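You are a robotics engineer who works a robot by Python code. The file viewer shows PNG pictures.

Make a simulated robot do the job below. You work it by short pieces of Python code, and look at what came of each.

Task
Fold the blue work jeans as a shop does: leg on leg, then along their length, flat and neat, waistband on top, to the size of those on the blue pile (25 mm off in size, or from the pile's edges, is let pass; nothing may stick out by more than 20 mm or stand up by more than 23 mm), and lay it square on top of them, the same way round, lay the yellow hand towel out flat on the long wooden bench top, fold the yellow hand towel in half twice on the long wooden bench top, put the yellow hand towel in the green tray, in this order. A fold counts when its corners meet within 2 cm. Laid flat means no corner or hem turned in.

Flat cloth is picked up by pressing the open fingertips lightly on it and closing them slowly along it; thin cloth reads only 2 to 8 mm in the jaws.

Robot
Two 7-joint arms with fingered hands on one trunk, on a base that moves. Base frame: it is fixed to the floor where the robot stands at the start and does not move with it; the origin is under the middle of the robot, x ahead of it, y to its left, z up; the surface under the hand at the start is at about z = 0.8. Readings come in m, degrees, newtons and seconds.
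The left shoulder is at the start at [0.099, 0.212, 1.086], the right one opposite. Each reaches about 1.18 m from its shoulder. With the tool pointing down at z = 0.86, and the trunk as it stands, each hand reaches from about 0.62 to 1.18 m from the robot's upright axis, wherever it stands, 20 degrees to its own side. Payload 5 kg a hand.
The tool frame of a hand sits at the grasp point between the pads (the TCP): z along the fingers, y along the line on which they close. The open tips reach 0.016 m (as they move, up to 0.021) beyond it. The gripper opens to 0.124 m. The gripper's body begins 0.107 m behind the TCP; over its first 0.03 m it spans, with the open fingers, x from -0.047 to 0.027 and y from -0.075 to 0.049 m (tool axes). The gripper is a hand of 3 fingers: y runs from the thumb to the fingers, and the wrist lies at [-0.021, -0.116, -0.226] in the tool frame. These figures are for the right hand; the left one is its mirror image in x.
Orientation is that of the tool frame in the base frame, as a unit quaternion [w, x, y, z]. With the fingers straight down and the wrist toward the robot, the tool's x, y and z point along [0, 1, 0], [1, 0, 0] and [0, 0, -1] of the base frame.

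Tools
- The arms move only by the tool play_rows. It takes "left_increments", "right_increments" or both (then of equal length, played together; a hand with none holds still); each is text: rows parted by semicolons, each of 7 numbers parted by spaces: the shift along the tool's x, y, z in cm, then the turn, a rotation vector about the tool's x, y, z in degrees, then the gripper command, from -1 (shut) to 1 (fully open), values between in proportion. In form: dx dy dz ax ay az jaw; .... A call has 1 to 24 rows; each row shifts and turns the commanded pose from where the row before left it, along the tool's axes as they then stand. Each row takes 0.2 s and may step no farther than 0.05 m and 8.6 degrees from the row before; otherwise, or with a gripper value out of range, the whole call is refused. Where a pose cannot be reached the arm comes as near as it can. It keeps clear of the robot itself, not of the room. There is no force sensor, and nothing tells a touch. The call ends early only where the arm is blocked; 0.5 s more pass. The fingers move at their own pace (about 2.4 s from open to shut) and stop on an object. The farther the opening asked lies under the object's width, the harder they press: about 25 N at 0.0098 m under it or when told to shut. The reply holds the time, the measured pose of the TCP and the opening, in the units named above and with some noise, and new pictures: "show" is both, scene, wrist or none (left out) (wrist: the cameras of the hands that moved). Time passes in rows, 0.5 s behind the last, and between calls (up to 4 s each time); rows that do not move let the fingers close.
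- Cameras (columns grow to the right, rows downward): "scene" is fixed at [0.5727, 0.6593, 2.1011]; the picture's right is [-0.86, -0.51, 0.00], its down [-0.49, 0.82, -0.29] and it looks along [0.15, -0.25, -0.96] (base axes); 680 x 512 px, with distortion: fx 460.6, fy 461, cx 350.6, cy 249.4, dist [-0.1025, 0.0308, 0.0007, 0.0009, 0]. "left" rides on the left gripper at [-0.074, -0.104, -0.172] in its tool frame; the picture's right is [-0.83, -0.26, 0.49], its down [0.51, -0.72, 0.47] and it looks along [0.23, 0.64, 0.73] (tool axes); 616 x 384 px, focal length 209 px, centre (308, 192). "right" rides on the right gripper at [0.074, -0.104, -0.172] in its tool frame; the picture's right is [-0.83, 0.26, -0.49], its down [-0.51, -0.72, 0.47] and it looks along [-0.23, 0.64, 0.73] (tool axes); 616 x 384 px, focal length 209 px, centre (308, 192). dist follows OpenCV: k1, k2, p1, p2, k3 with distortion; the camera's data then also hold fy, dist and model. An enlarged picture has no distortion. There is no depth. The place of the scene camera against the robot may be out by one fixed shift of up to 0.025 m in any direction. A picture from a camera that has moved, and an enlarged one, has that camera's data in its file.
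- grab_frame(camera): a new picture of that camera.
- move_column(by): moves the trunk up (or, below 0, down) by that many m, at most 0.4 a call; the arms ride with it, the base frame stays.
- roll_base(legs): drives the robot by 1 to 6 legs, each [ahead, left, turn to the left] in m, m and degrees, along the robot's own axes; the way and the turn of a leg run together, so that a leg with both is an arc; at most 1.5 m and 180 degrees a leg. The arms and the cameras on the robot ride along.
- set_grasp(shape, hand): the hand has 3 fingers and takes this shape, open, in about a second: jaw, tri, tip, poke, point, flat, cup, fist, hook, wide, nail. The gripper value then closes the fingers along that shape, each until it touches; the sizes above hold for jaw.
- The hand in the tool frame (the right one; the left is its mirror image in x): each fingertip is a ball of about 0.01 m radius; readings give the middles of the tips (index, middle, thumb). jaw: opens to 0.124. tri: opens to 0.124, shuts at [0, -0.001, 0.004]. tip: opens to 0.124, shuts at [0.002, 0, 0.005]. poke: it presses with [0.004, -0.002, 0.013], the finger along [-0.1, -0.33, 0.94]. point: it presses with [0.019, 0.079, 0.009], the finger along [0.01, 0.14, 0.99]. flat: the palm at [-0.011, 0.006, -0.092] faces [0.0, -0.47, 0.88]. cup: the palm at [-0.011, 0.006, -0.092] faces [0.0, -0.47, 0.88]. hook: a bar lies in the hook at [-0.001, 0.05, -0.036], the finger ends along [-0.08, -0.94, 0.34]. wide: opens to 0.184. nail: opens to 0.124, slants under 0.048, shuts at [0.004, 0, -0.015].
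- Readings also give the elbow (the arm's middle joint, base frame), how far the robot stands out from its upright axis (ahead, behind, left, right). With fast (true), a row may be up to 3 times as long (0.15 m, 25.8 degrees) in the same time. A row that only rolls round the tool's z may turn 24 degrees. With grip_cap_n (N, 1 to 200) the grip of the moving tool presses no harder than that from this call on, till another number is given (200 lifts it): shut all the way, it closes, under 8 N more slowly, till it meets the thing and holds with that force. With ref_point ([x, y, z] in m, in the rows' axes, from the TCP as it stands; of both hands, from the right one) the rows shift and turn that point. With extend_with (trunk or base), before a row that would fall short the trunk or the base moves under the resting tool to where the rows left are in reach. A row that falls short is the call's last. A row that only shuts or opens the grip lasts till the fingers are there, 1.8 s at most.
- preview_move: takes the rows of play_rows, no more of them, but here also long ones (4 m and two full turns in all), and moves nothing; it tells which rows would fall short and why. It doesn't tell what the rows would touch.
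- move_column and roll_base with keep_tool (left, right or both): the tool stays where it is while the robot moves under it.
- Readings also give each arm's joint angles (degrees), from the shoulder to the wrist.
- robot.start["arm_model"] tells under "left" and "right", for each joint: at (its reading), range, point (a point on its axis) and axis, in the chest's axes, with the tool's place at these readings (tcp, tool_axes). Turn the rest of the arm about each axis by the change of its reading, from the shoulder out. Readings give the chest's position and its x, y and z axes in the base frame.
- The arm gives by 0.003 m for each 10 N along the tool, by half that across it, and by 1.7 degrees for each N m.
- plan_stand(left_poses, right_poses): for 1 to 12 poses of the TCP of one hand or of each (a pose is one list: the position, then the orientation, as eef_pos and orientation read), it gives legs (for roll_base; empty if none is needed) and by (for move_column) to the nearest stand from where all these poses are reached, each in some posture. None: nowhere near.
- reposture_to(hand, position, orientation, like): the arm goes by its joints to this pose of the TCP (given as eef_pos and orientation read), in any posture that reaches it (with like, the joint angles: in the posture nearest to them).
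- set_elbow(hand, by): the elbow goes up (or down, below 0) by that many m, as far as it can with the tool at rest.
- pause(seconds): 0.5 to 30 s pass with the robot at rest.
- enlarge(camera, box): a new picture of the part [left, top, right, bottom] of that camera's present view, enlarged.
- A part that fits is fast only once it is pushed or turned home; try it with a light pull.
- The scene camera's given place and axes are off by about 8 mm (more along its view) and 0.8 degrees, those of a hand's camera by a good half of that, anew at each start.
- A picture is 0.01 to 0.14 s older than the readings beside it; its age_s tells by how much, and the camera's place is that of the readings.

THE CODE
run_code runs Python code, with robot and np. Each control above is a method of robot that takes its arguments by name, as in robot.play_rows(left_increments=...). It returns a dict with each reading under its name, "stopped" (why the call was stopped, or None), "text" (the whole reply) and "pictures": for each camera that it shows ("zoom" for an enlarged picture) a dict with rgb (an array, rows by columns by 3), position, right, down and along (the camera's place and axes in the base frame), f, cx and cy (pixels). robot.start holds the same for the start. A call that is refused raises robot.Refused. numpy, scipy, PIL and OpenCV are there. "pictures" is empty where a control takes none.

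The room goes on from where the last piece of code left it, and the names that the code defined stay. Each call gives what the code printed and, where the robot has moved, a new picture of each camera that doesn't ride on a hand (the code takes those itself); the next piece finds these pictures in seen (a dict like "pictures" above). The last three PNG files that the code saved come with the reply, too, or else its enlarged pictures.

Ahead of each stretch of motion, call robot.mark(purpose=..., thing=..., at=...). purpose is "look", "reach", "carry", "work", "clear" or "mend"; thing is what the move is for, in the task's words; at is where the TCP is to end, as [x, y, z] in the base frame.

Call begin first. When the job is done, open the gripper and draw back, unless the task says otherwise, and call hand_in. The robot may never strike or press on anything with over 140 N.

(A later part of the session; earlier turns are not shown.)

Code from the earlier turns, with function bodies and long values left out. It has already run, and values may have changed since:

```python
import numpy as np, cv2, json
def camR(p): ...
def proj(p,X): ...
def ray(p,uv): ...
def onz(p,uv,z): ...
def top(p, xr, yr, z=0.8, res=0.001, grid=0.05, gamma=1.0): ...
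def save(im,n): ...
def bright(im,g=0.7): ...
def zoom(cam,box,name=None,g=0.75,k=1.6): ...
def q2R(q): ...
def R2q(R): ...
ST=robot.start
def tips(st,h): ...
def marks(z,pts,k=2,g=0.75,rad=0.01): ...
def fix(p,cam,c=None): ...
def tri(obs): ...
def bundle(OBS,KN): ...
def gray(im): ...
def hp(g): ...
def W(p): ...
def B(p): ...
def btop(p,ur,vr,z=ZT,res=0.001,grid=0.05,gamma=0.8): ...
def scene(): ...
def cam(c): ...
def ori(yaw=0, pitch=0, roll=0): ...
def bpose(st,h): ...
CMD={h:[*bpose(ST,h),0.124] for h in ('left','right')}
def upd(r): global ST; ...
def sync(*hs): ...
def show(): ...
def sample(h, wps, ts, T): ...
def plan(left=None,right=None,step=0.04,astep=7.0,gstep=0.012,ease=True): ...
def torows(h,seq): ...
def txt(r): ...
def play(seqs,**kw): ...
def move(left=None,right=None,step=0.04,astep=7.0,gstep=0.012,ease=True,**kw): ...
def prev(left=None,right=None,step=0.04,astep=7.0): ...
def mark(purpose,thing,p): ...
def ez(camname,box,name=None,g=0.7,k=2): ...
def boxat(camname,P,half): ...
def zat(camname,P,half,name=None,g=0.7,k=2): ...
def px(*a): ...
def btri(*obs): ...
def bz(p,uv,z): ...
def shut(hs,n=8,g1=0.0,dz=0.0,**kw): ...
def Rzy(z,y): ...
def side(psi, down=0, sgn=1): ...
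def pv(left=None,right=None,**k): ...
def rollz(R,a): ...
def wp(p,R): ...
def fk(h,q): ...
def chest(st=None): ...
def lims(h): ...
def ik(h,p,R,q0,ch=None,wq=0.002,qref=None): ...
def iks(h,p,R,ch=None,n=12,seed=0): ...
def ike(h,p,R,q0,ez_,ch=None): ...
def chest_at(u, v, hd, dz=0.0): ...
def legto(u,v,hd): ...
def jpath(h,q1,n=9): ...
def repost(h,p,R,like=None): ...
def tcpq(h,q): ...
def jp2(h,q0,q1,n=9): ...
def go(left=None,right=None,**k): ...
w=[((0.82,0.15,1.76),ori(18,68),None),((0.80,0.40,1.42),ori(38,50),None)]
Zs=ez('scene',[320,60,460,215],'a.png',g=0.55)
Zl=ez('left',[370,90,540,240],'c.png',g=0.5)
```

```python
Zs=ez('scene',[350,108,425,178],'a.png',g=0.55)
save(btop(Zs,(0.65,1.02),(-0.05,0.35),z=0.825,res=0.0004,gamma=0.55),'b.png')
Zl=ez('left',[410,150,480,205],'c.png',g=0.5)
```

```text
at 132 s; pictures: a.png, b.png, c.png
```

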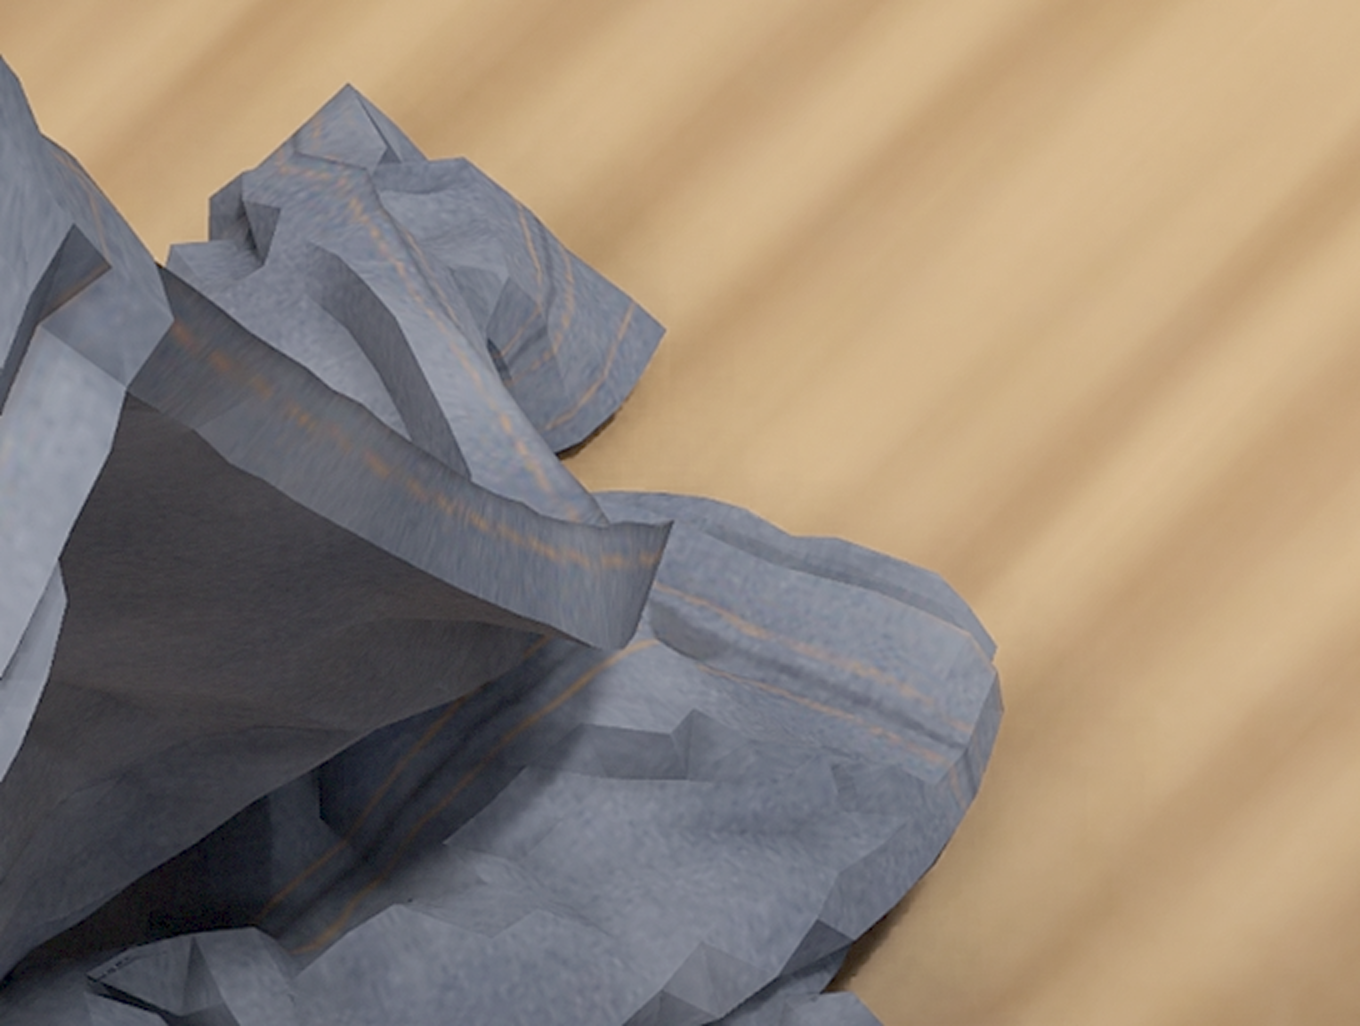

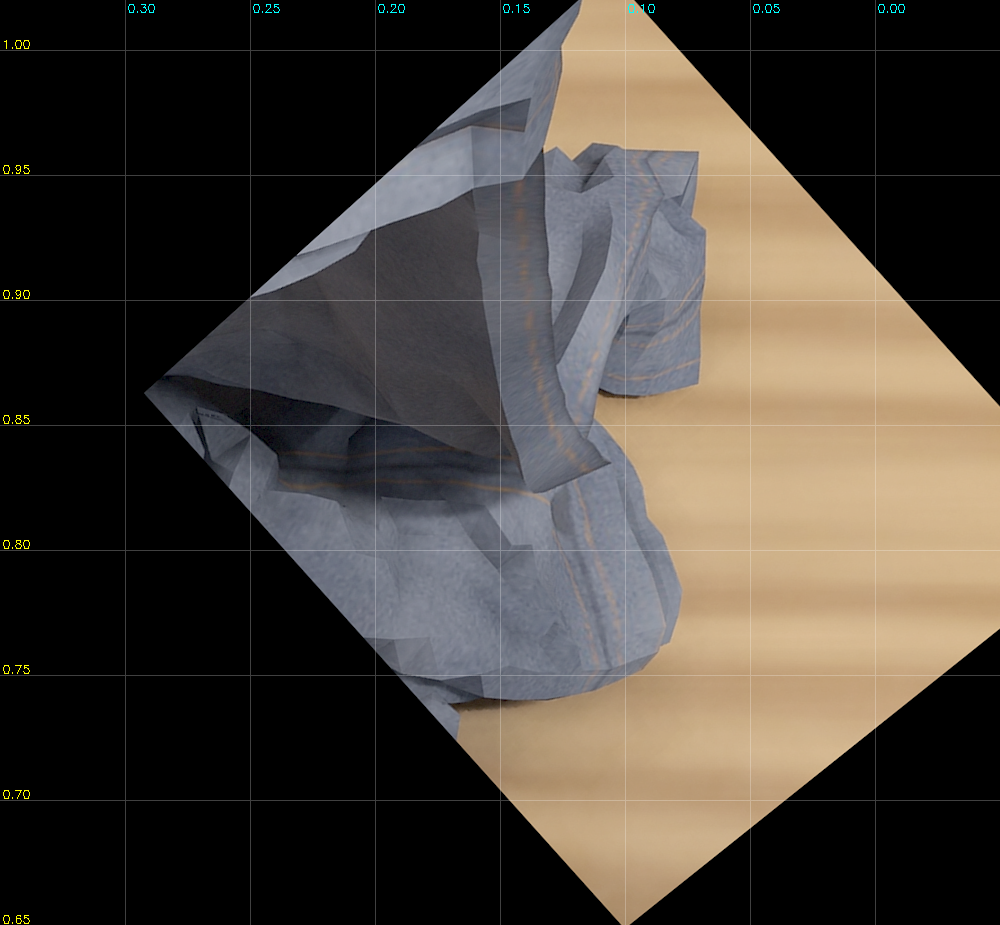

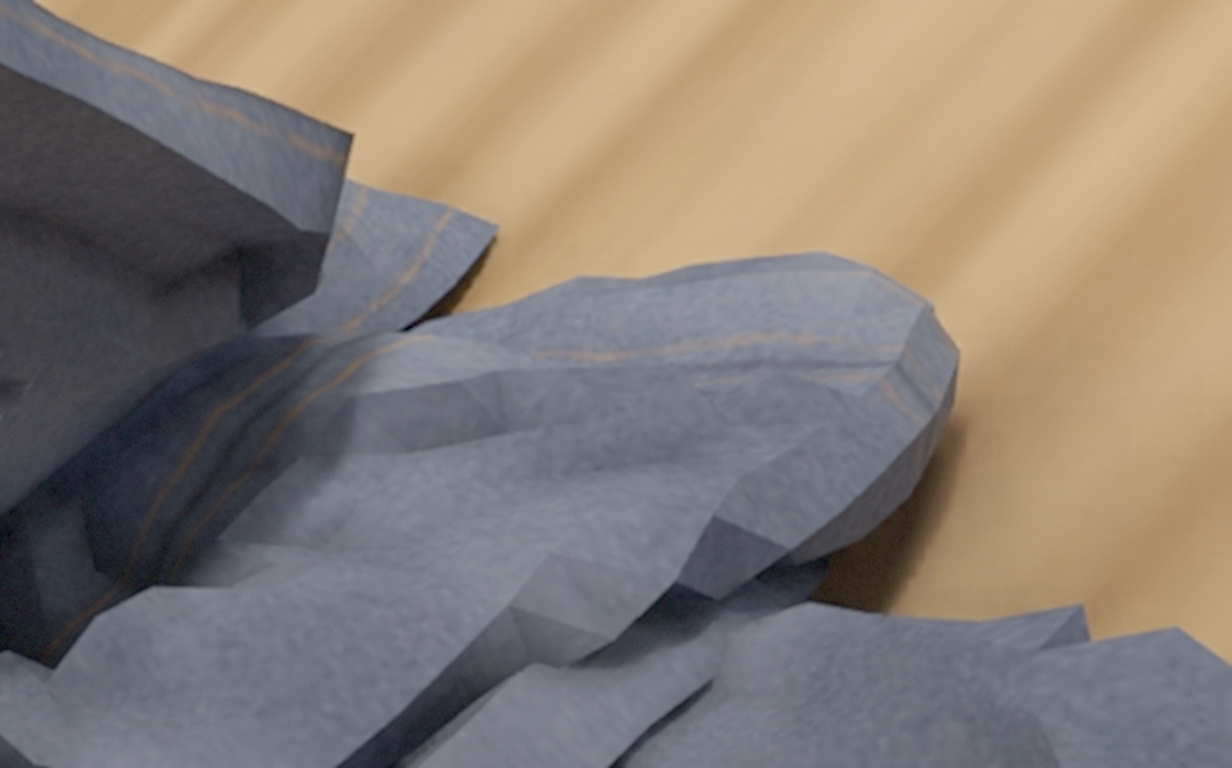

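```python
print('corner',btri((Zs,(665,330)),(Zl,(496,228))))
print('stitch',btri((Zs,(634,303)),(Zl,(452,208))))
print('band',btri((Zs,(1002,708)),(Zl,(958,352))))
print('band2',btri((Zs,(935,572)),(Zl,(822,253))))
w=[((0.82,0.47,1.22),ori(42,35),None),((0.84,0.50,1.03),ori(42,20),None)]
wl=[((0.54,0.60,1.18),ori(-20,20),None),((0.52,0.62,1.18),ori(-20,20),None)]
print(pv(right=w)); print(pv(right=w,left=wl))
```

```text
corner (array([0.8782, 0.052 , 0.7903]), [array([ 4., -2.]), array([-4.,  2.])])
stitch (array([0.8849, 0.0555, 0.7985]), [array([ 5., -2.]), array([-5.,  3.])])
band (array([0.7562, 0.0837, 0.8089]), [array([ 6., -2.]), array([-8.,  3.])])
band2 (array([0.7849, 0.0742, 0.8213]), [array([ 7., -2.]), array([-8.,  4.])])
12 rows: right hand would fall short: row 5, 6, 7, 8, 9, 10, 11, 12 (row 5: joint 2 at its end ; short by 0.023 m and 2.0 degrees; no clear posture reaches the last pose from here; it does with the base 0.141 m ahead and 0.141 to the left)
12 rows: right hand would fall short: row 5, 6, 7, 8, 9, 10, 11, 12 (row 5: joint 2 at its end ; short by 0.023 m and 2.0 degrees; no clear posture reaches the last pose from here; it does with the base 0.141 m ahead and 0.141 to the left)
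at 132 s; pictures: scene
```

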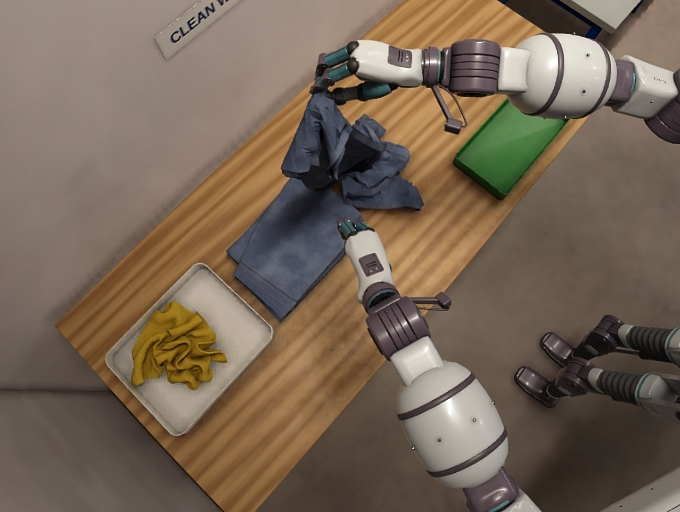

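```python
mark('work','blue work jeans (lay the leg down)',(0.80,0.47,1.03))
r=upd(robot.move_column(by=-0.22,keep_tool='left')); sync('right'); show()
for w in ([((0.82,0.48,1.03),ori(42,25),None)],[((0.79,0.46,1.03),ori(45,30),None)],[((0.77,0.43,1.03),ori(45,30),None)]):
    t=pv(right=w); print(t)
    if 'every row' in t: break
ok=go(right=w,step=0.035); show()
```

```text
left p [0.5999 0.5217 1.1873] err [-0.1  1.7  7.3] ang 0.4 open 0.0701 q [128.5, 72.7, -66.9, 94.4, 95.3, -60.0, -2.2] elb [0.06 0.74 1.16]
right p [0.7979 0.3984 1.2035] err [0. 0. 0.] ang 0.0 open 0.0 q [108.9, -8.5, -39.2, 62.7, 27.0, -39.0, 14.4] elb [ 0.35 -0.04  1.03]
base [-0.2055  0.0817] -0.3999999999999986 trunk [-0.32, 0.243] t 135.7 stopped None
6 rows: every row is in reach
left p [0.5989 0.5221 1.1834] err [-1.1  2.1  3.4] ang 0.3 open 0.0701 q [127.9, 72.8, -67.2, 94.6, 95.3, -59.4, -2.2] elb [0.06 0.74 1.16]
right p [0.8188 0.4812 1.0297] err [-1.2  1.2 -0.3] ang 0.3 open 0.0 q [126.0, -23.8, -77.8, 13.6, 87.9, -32.7, -9.4] elb [0.31 0.09 1.15]
base [-0.2055  0.0817] -0.3999999999999986 trunk [-0.32, 0.243] t 138.8 stopped None
at 139 s; pictures: scene
```

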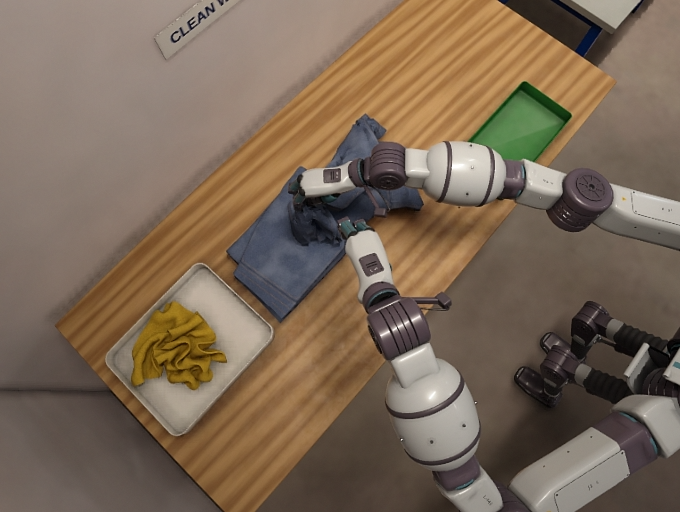

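```python
mark('clear','blue work jeans (leg hem)',(0.8,0.42,1.07))
p=CMD['right'][0]; R=CMD['right'][1]
move(right=[(p,R,0.05)],ease=False,gstep=0.02)
mark('reach','blue work jeans (waist corner)',(0.885,0.075,0.82))
ok=go(right=[((0.80,0.38,1.09),ori(35,22),0.06),((0.87,0.07,0.92),ori(3,8),0.06)]); show()
Zr=zat('right',(0.87,0.09,0.81),0.09,'a.png',g=0.6)
Zs=zat('scene',(0.85,0.12,0.81),0.15,'b.png',g=0.6)
```

```text
left p [0.5979 0.5217 1.1837] err [-2.1  1.7  3.7] ang 0.4 open 0.0701 q [127.8, 72.9, -67.2, 94.6, 95.3, -59.4, -2.2] elb [0.06 0.74 1.16]
right p [0.8677 0.0687 0.9173] err [-2.3 -1.3 -2.7] ang 0.2 open 0.0589 q [129.2, 13.2, -103.4, 53.6, 68.5, -49.4, 49.9] elb [ 0.36 -0.21  1.17]
base [-0.2055  0.0817] -0.3999999999999986 trunk [-0.323, 0.241] t 145.5 stopped None
at 145 s; pictures: scene, a.png, b.png
```

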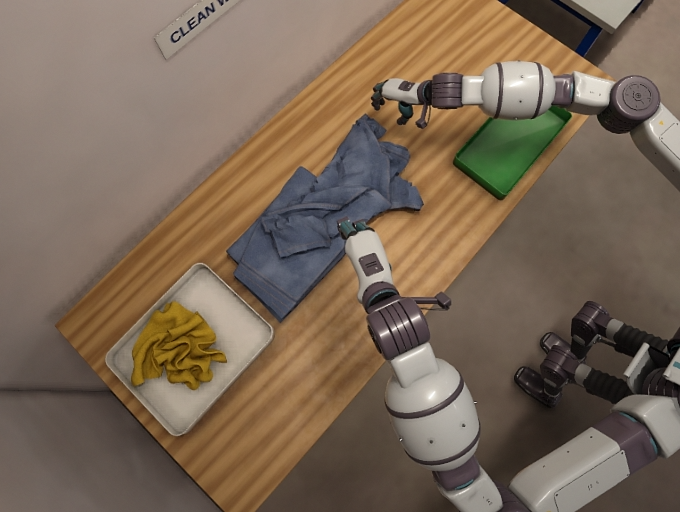

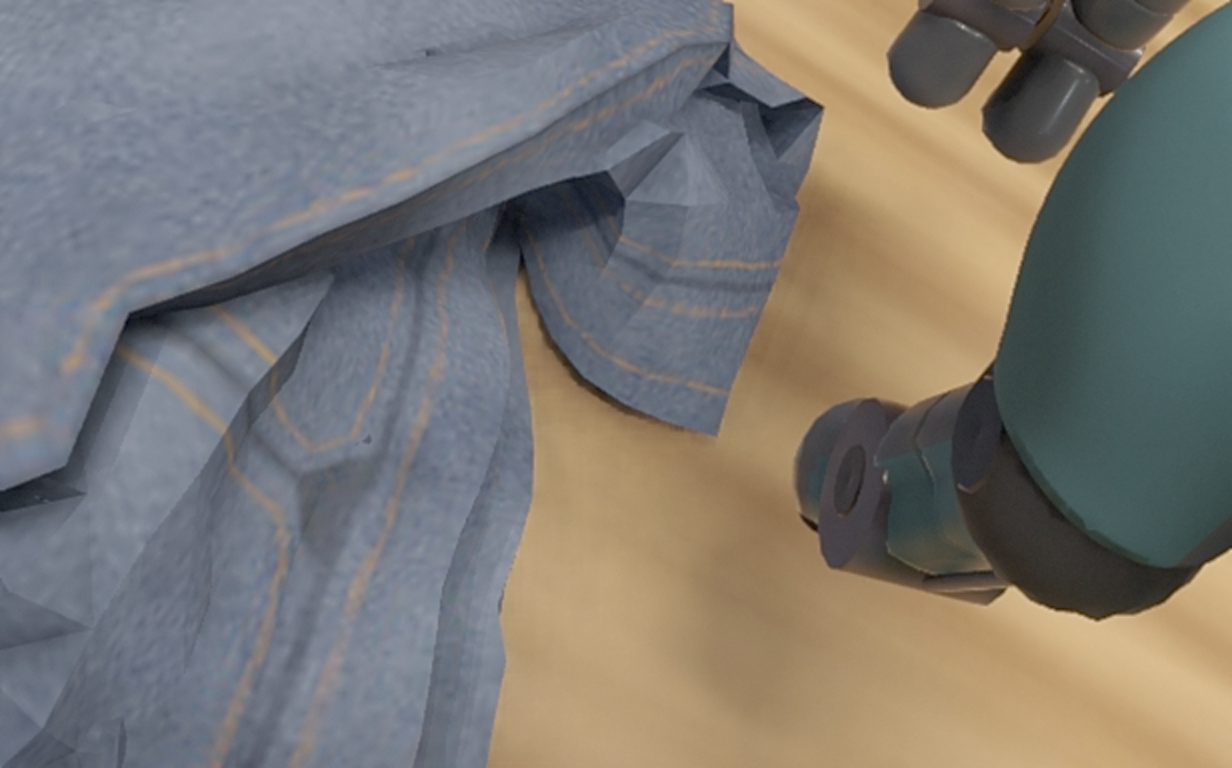

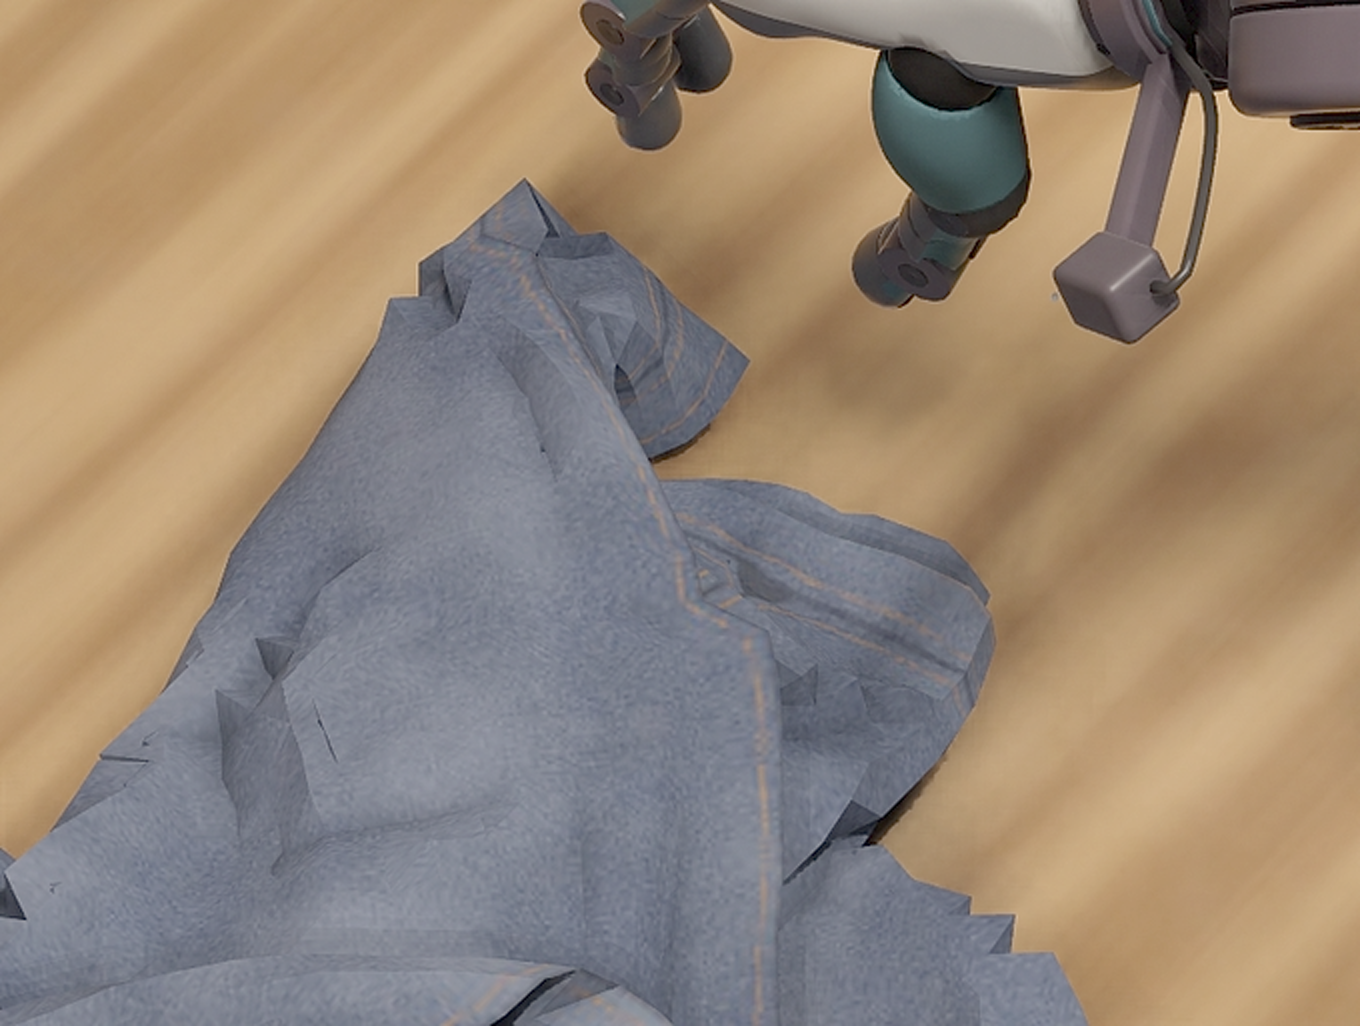

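```python
print('corner',btri((Zs,(749,360)),(Zr,(718,435))))
print('side',btri((Zs,(606,233)),(Zr,(798,208))))
print('far',btri((Zs,(526,178)),(Zr,(822,105))))
print('bump',btri((Zs,(634,318)),(Zr,(627,203))))
print('rim',btri((Zs,(690,442)),(Zr,(585,380))))
print('band rim',bz(Zr,(533,480),0.815),bz(Zr,(520,270),0.815))
print((proj(Zs,tips(ST,'right'))+0.5)*2-0.5,(proj(Zr,tips(ST,'right'))+0.5)*2-0.5)
```

```text
corner (array([0.8714, 0.0634, 0.8104]), [array([-0.,  1.]), array([ 1., -1.])])
side (array([0.9236, 0.0714, 0.8328]), [array([-1.,  2.]), array([ 3., -1.])])
far (array([0.9505, 0.0779, 0.8413]), [array([-1.,  3.]), array([ 4., -1.])])
bump (array([0.8786, 0.1126, 0.8729]), [array([ 3., 22.]), array([ 29., -16.])])
rim (array([0.8651, 0.0987, 0.8149]), [array([-0., -0.]), array([ 0., -0.])])
band rim [0.8407 0.0992 0.815 ] [0.8805 0.1238 0.815 ]
[[644.3513 117.2838]
 [697.1431  59.6455]
 [886.4315 267.1247]] [[ 939.3774   59.3089]
 [1037.1792  117.0065]
 [ 872.1807  471.7381]]
at 145 s; pictures: none, as the robot has not moved
```

```python
mark('reach','blue work jeans (waist corner)',(0.884,0.08,0.818))
ok=go(right=[((0.883,0.079,0.86),ori(0,0),0.05),((0.884,0.080,0.818),ori(0,0),0.05)],step=0.025); show()
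Zr=zat('right',(0.88,0.09,0.81),0.07,'a.png',g=0.6)
shut(['right'],7); show(); print(ST['right_fingertips'])
Zr=zat('right',(0.88,0.09,0.81),0.07,'b.png',g=0.6)
```

```text
left p [0.5986 0.5205 1.185 ] err [-1.4  0.5  5. ] ang 0.3 open 0.0701 q [127.8, 72.9, -67.3, 94.6, 95.3, -59.3, -2.2] elb [0.06 0.74 1.16]
right p [0.8842 0.0818 0.8183] err [0.2 1.8 0.3] ang 0.4 open 0.0493 q [120.7, 2.3, -100.4, 31.1, 75.5, -50.2, 37.6] elb [ 0.37 -0.12  1.1 ]
base [-0.2056  0.0817] -0.3999999999999986 trunk [-0.323, 0.241] t 147.1 stopped None
left p [0.5989 0.5207 1.1846] err [-1.1  0.7  4.6] ang 0.3 open 0.0701 q [127.8, 72.9, -67.3, 94.6, 95.3, -59.3, -2.2] elb [0.06 0.74 1.16]
right p [0.8849 0.0814 0.8178] err [ 0.9  1.4 -0.2] ang 0.3 open 0.006 q [120.7, 2.2, -100.4, 30.8, 75.6, -50.2, 37.4] elb [ 0.37 -0.11  1.1 ]
base [-0.2055  0.0817] -0.3999999999999986 trunk [-0.323, 0.241] t 149.9 stopped None
[[0.0087, 0.0119, 0.0053], [-0.0151, 0.0131, 0.0053], [0.0001, -0.0146, 0.0042]]
at 150 s; pictures: scene, a.png, b.png
```

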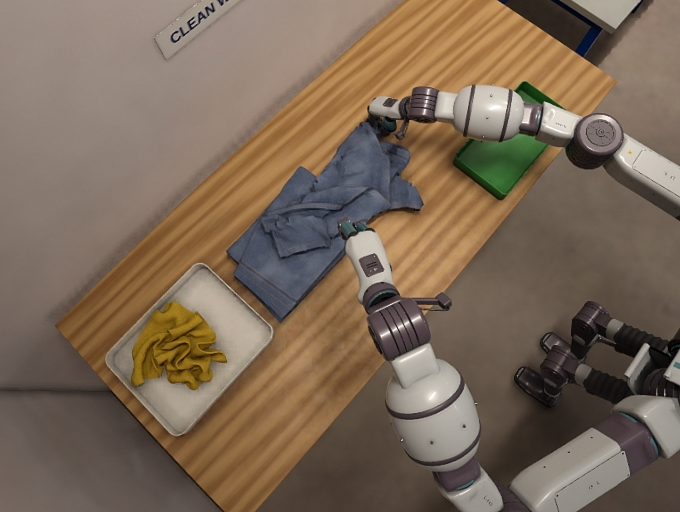

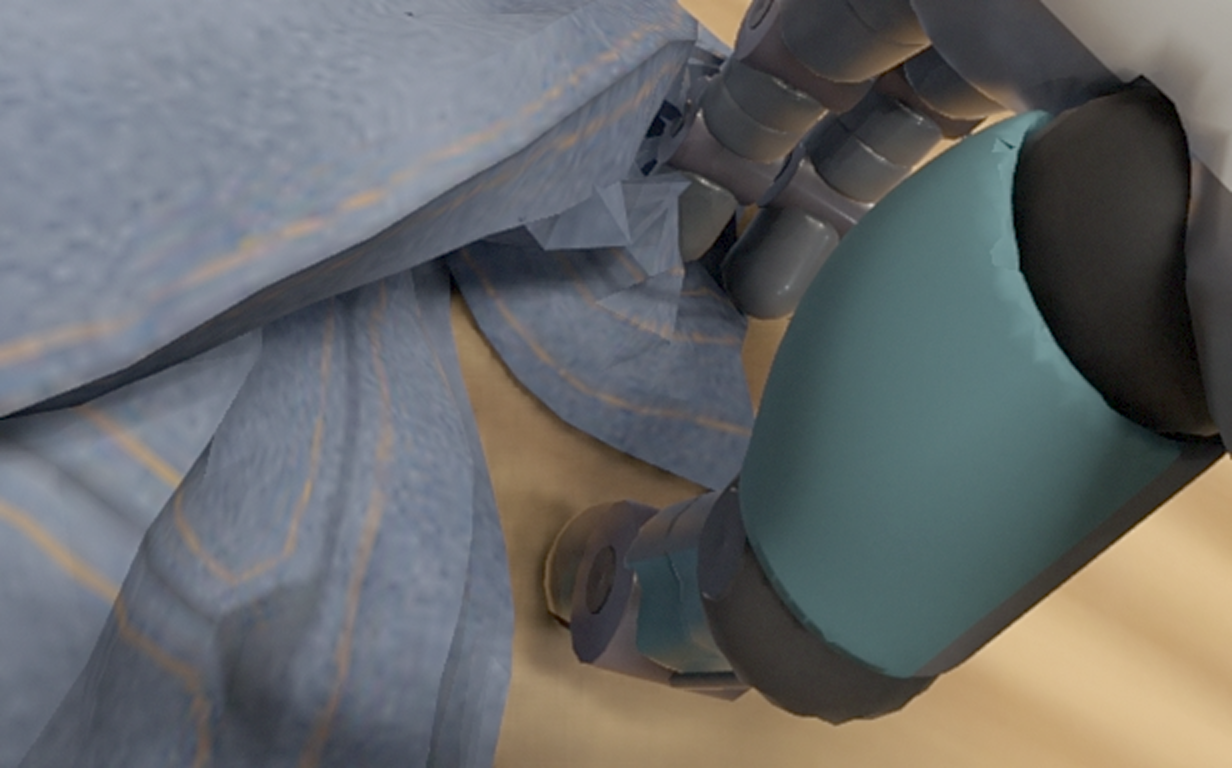

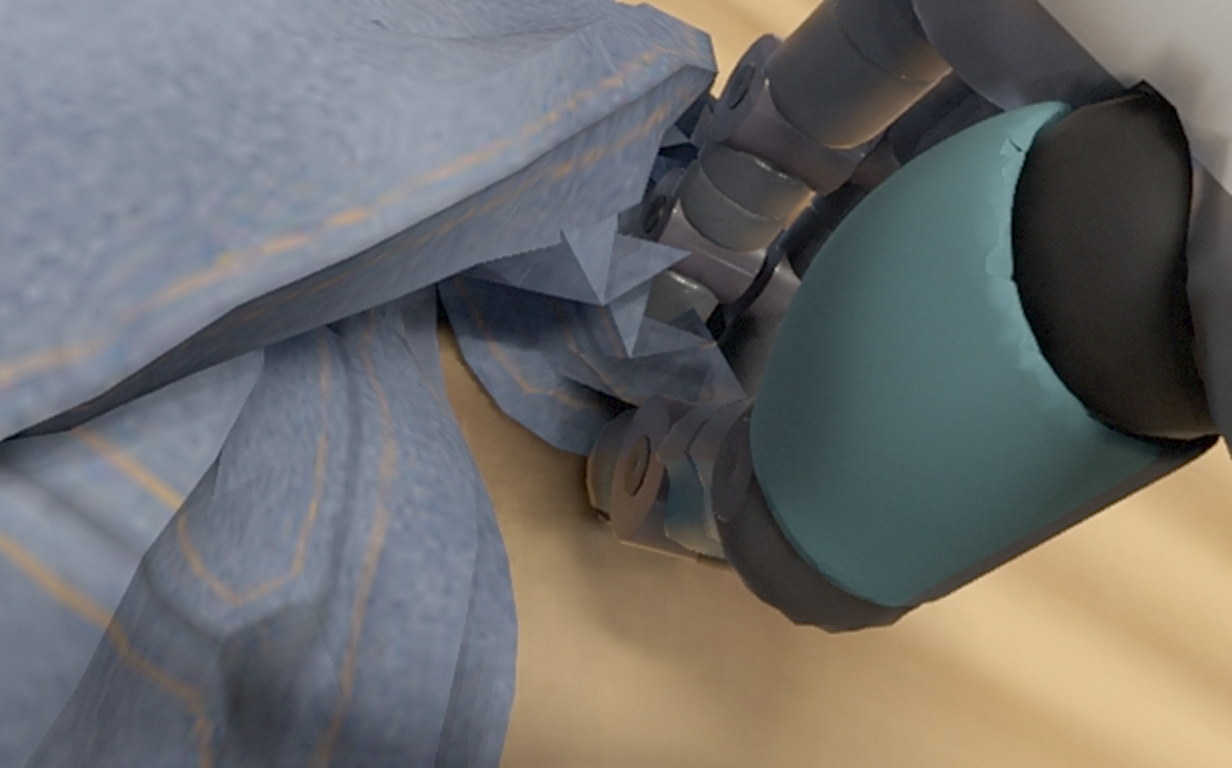

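```python
w=[((0.865,0.055,0.90),ori(0,8),None),((0.83,0.10,1.15),ori(5,30),None),((0.80,0.22,1.45),ori(15,55),None)]
mark('work','blue work jeans (lift by the waistband)',w[-1][0])
ok=go(right=w,step=0.035); show()
Zs=ez('scene',[320,0,470,220],'a.png',g=0.55)
save(cv2.resize(bright(cam('right')['rgb'],0.6),None,fx=2,fy=2),'b.png')
Zl=ez('left',[280,0,520,230],'c.png',g=0.5)
```

```text
left p [0.5993 0.5216 1.1843] err [-0.7  1.6  4.3] ang 0.3 open 0.0701 q [127.8, 72.9, -67.3, 94.6, 95.3, -59.3, -2.2] elb [0.06 0.74 1.16]
right p [0.7994 0.2191 1.4494] err [-0.6 -0.9 -0.6] ang 0.2 open 0.0005 q [154.3, 12.8, -95.3, 67.5, 38.2, -42.1, 73.1] elb [ 0.3  -0.2   1.37]
base [-0.2055  0.0817] -0.3999999999999986 trunk [-0.323, 0.241] t 155.9 stopped None
at 159 s; pictures: scene, a.png, b.png, c.png
```

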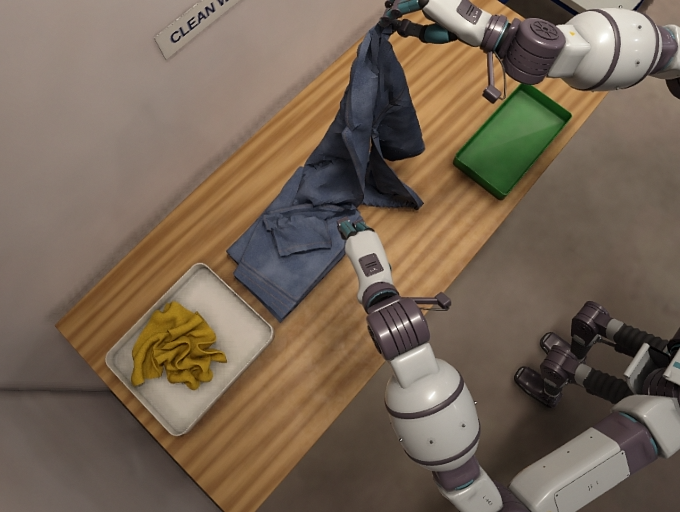

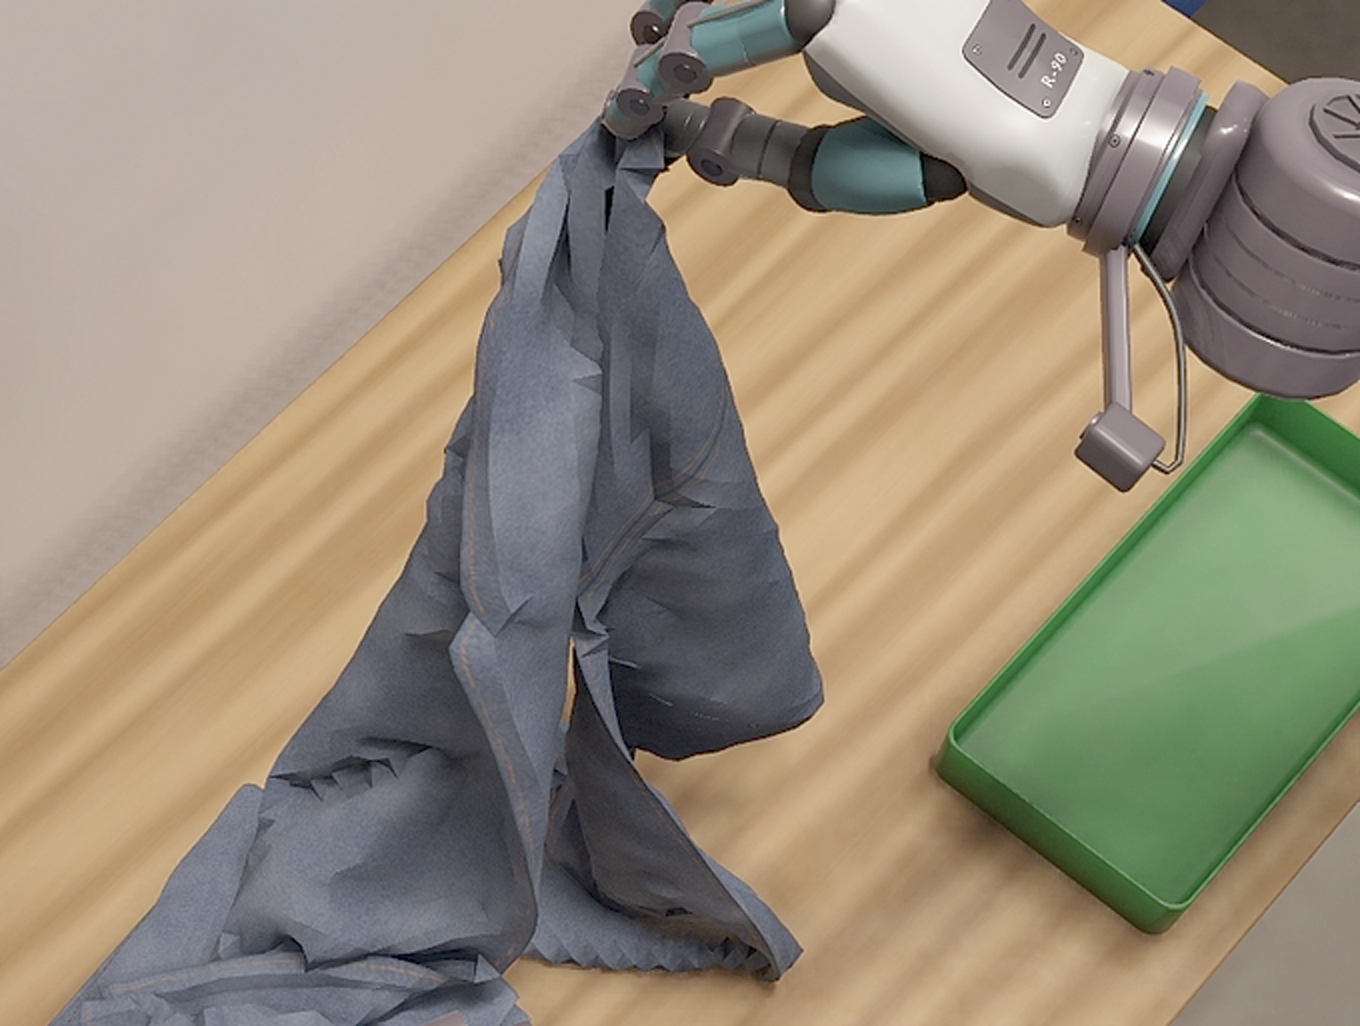

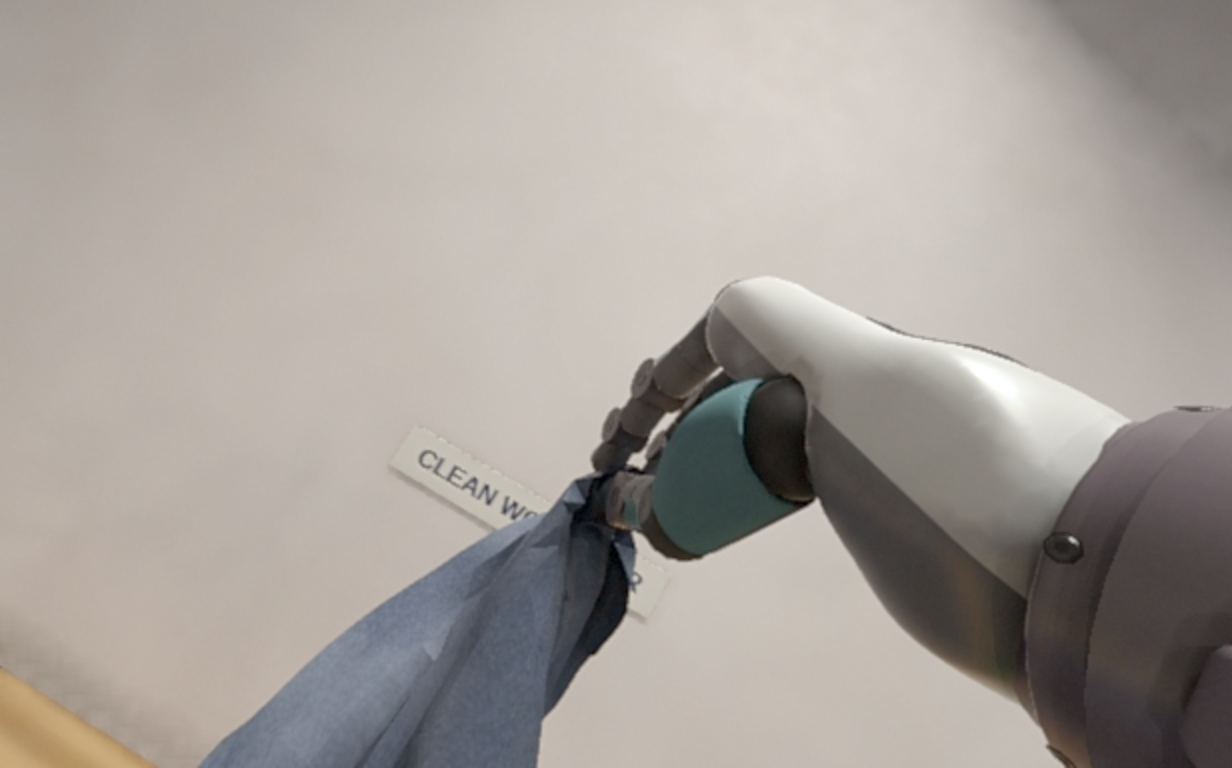

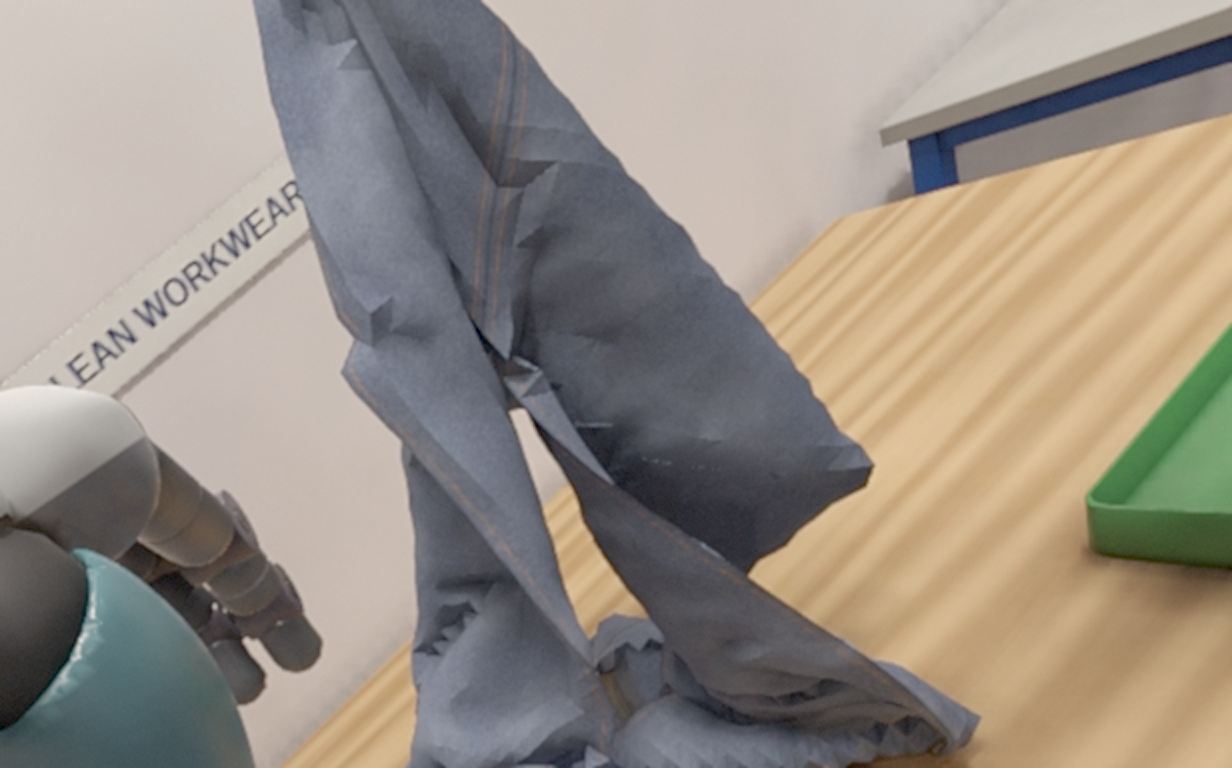

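```python
w=[((0.56,0.22,1.27),ori(70,25),None)]
mark('work','blue work jeans (turn the waistband into view)',w[-1][0])
wl=[((0.62,0.66,1.15),ori(-45,25),None)]
print(pv(right=w,left=wl))
ok=go(right=w,left=wl,step=0.03); show()
Zs=ez('scene',[320,40,490,230],'a.png',g=0.55)
save(cv2.resize(bright(cam('right')['rgb'],0.6),None,fx=2,fy=2),'b.png')
Zl=zat('left',(0.68,0.2,1.05),0.3,'c.png',g=0.5)
```

```text
10 rows: every row is in reach
left p [0.6188 0.662  1.1555] err [-1.2  2.   5.5] ang 0.4 open 0.0701 q [121.9, 68.9, -61.2, 63.8, 123.9, -72.5, -50.0] elb [0.09 0.73 1.14]
right p [0.5569 0.2209 1.2684] err [-3.1  0.9 -1.6] ang 0.3 open 0.0005 q [141.5, 29.0, -78.9, 89.4, 112.8, -47.5, -7.3] elb [ 0.3  -0.33  1.27]
base [-0.2055  0.0817] -0.3999999999999986 trunk [-0.323, 0.241] t 163.5 stopped None
at 165 s; pictures: scene, a.png, b.png, c.png
```

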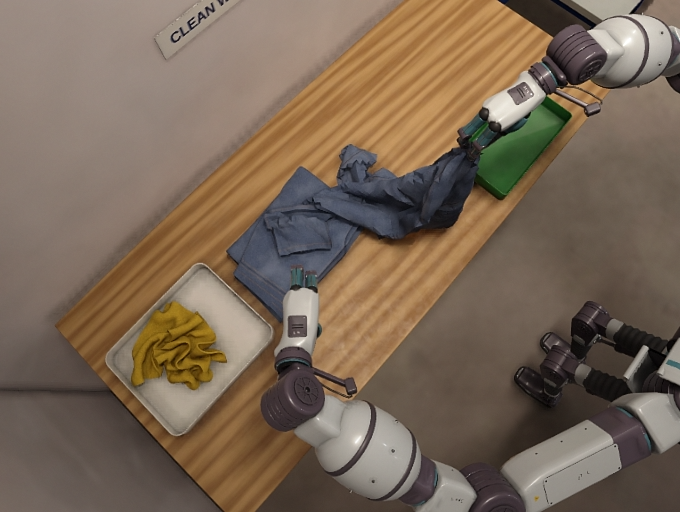

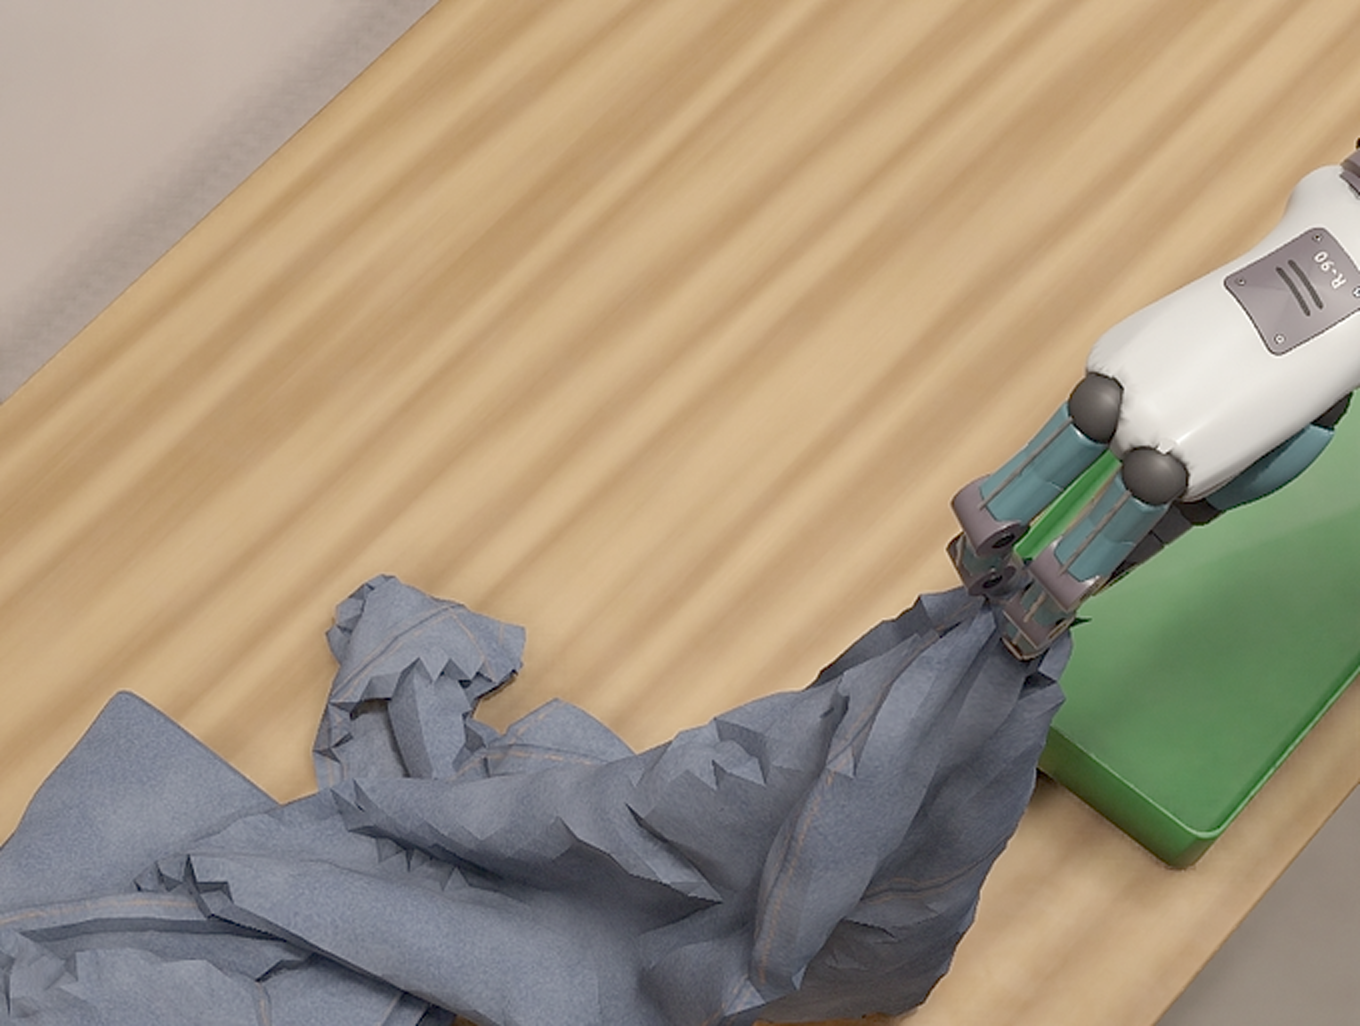

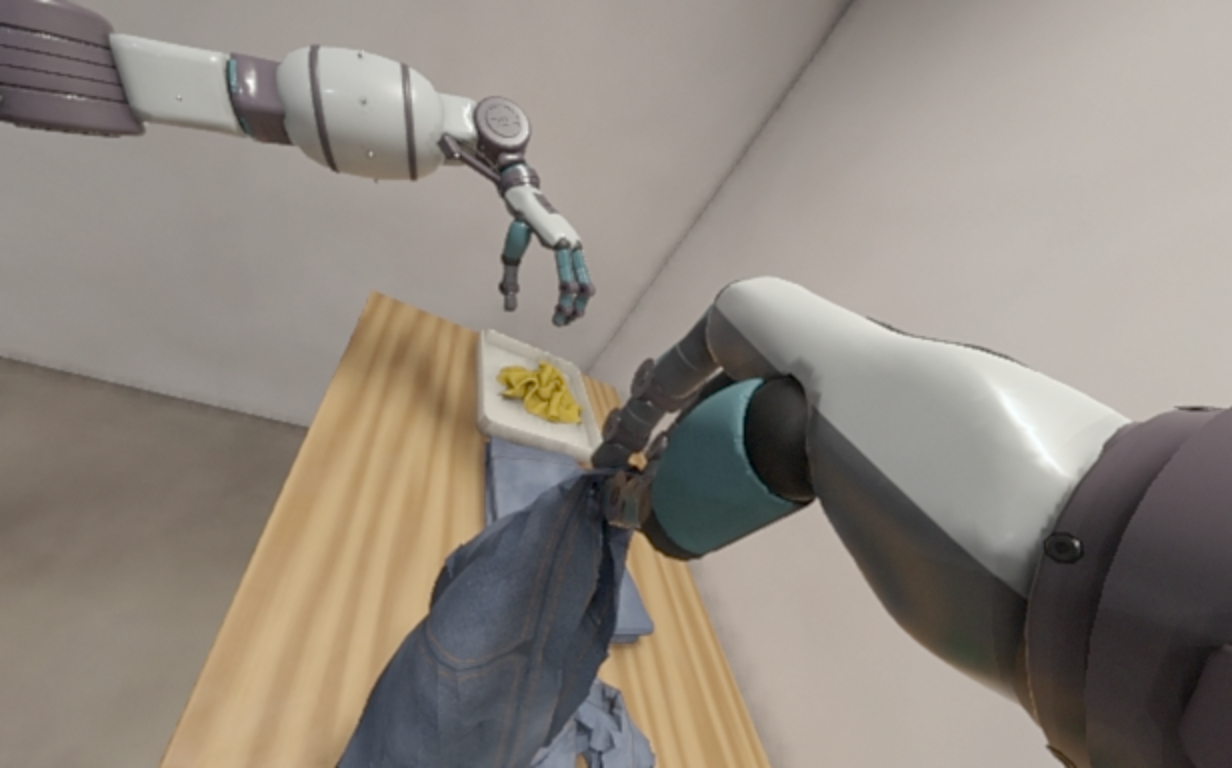

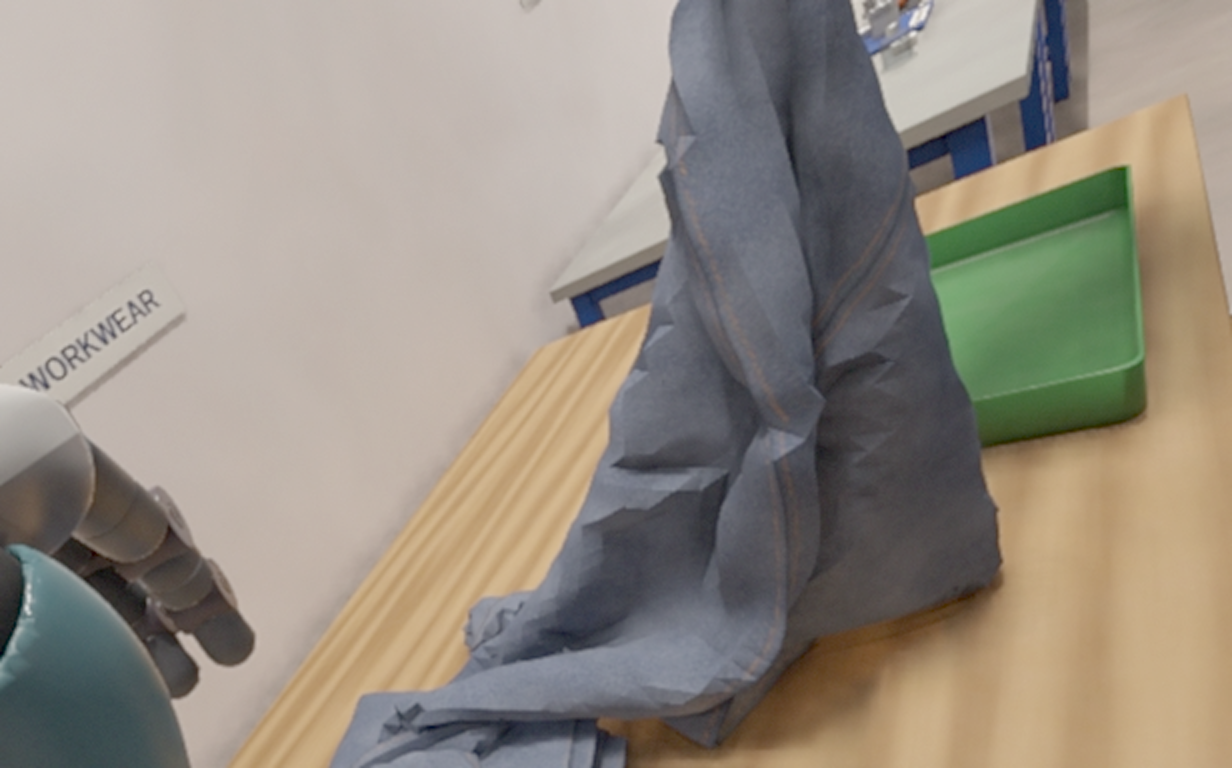

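```python
w=[((0.55,0.34,1.13),ori(65,15),None),((0.53,0.53,0.88),ori(55,0),None)]
mark('work','blue work jeans (lay the waistband on top)',w[-1][0])
ok=go(right=w,step=0.03); show()
Zs=zat('scene',(0.62,0.33,0.85),0.28,'a.png',g=0.6)
save(cv2.resize(bright(cam('right')['rgb'],0.6),None,fx=2,fy=2),'b.png')
Zl=zat('left',(0.6,0.3,0.85),0.25,'c.png',g=0.5)
```

```text
left p [0.6184 0.6616 1.1558] err [-1.6  1.6  5.8] ang 0.4 open 0.0701 q [123.0, 69.1, -63.3, 63.9, 124.8, -71.9, -50.3] elb [0.09 0.73 1.15]
right p [0.5299 0.5314 0.8792] err [-0.1  1.4 -0.8] ang 0.3 open 0.0005 q [123.5, -12.0, -93.2, 65.5, 74.4, -53.4, 28.1] elb [0.35 0.   1.13]
base [-0.2055  0.0817] -0.3999999999999986 trunk [-0.323, 0.241] t 169.8 stopped None
at 170 s; pictures: scene, a.png, b.png, c.png
```

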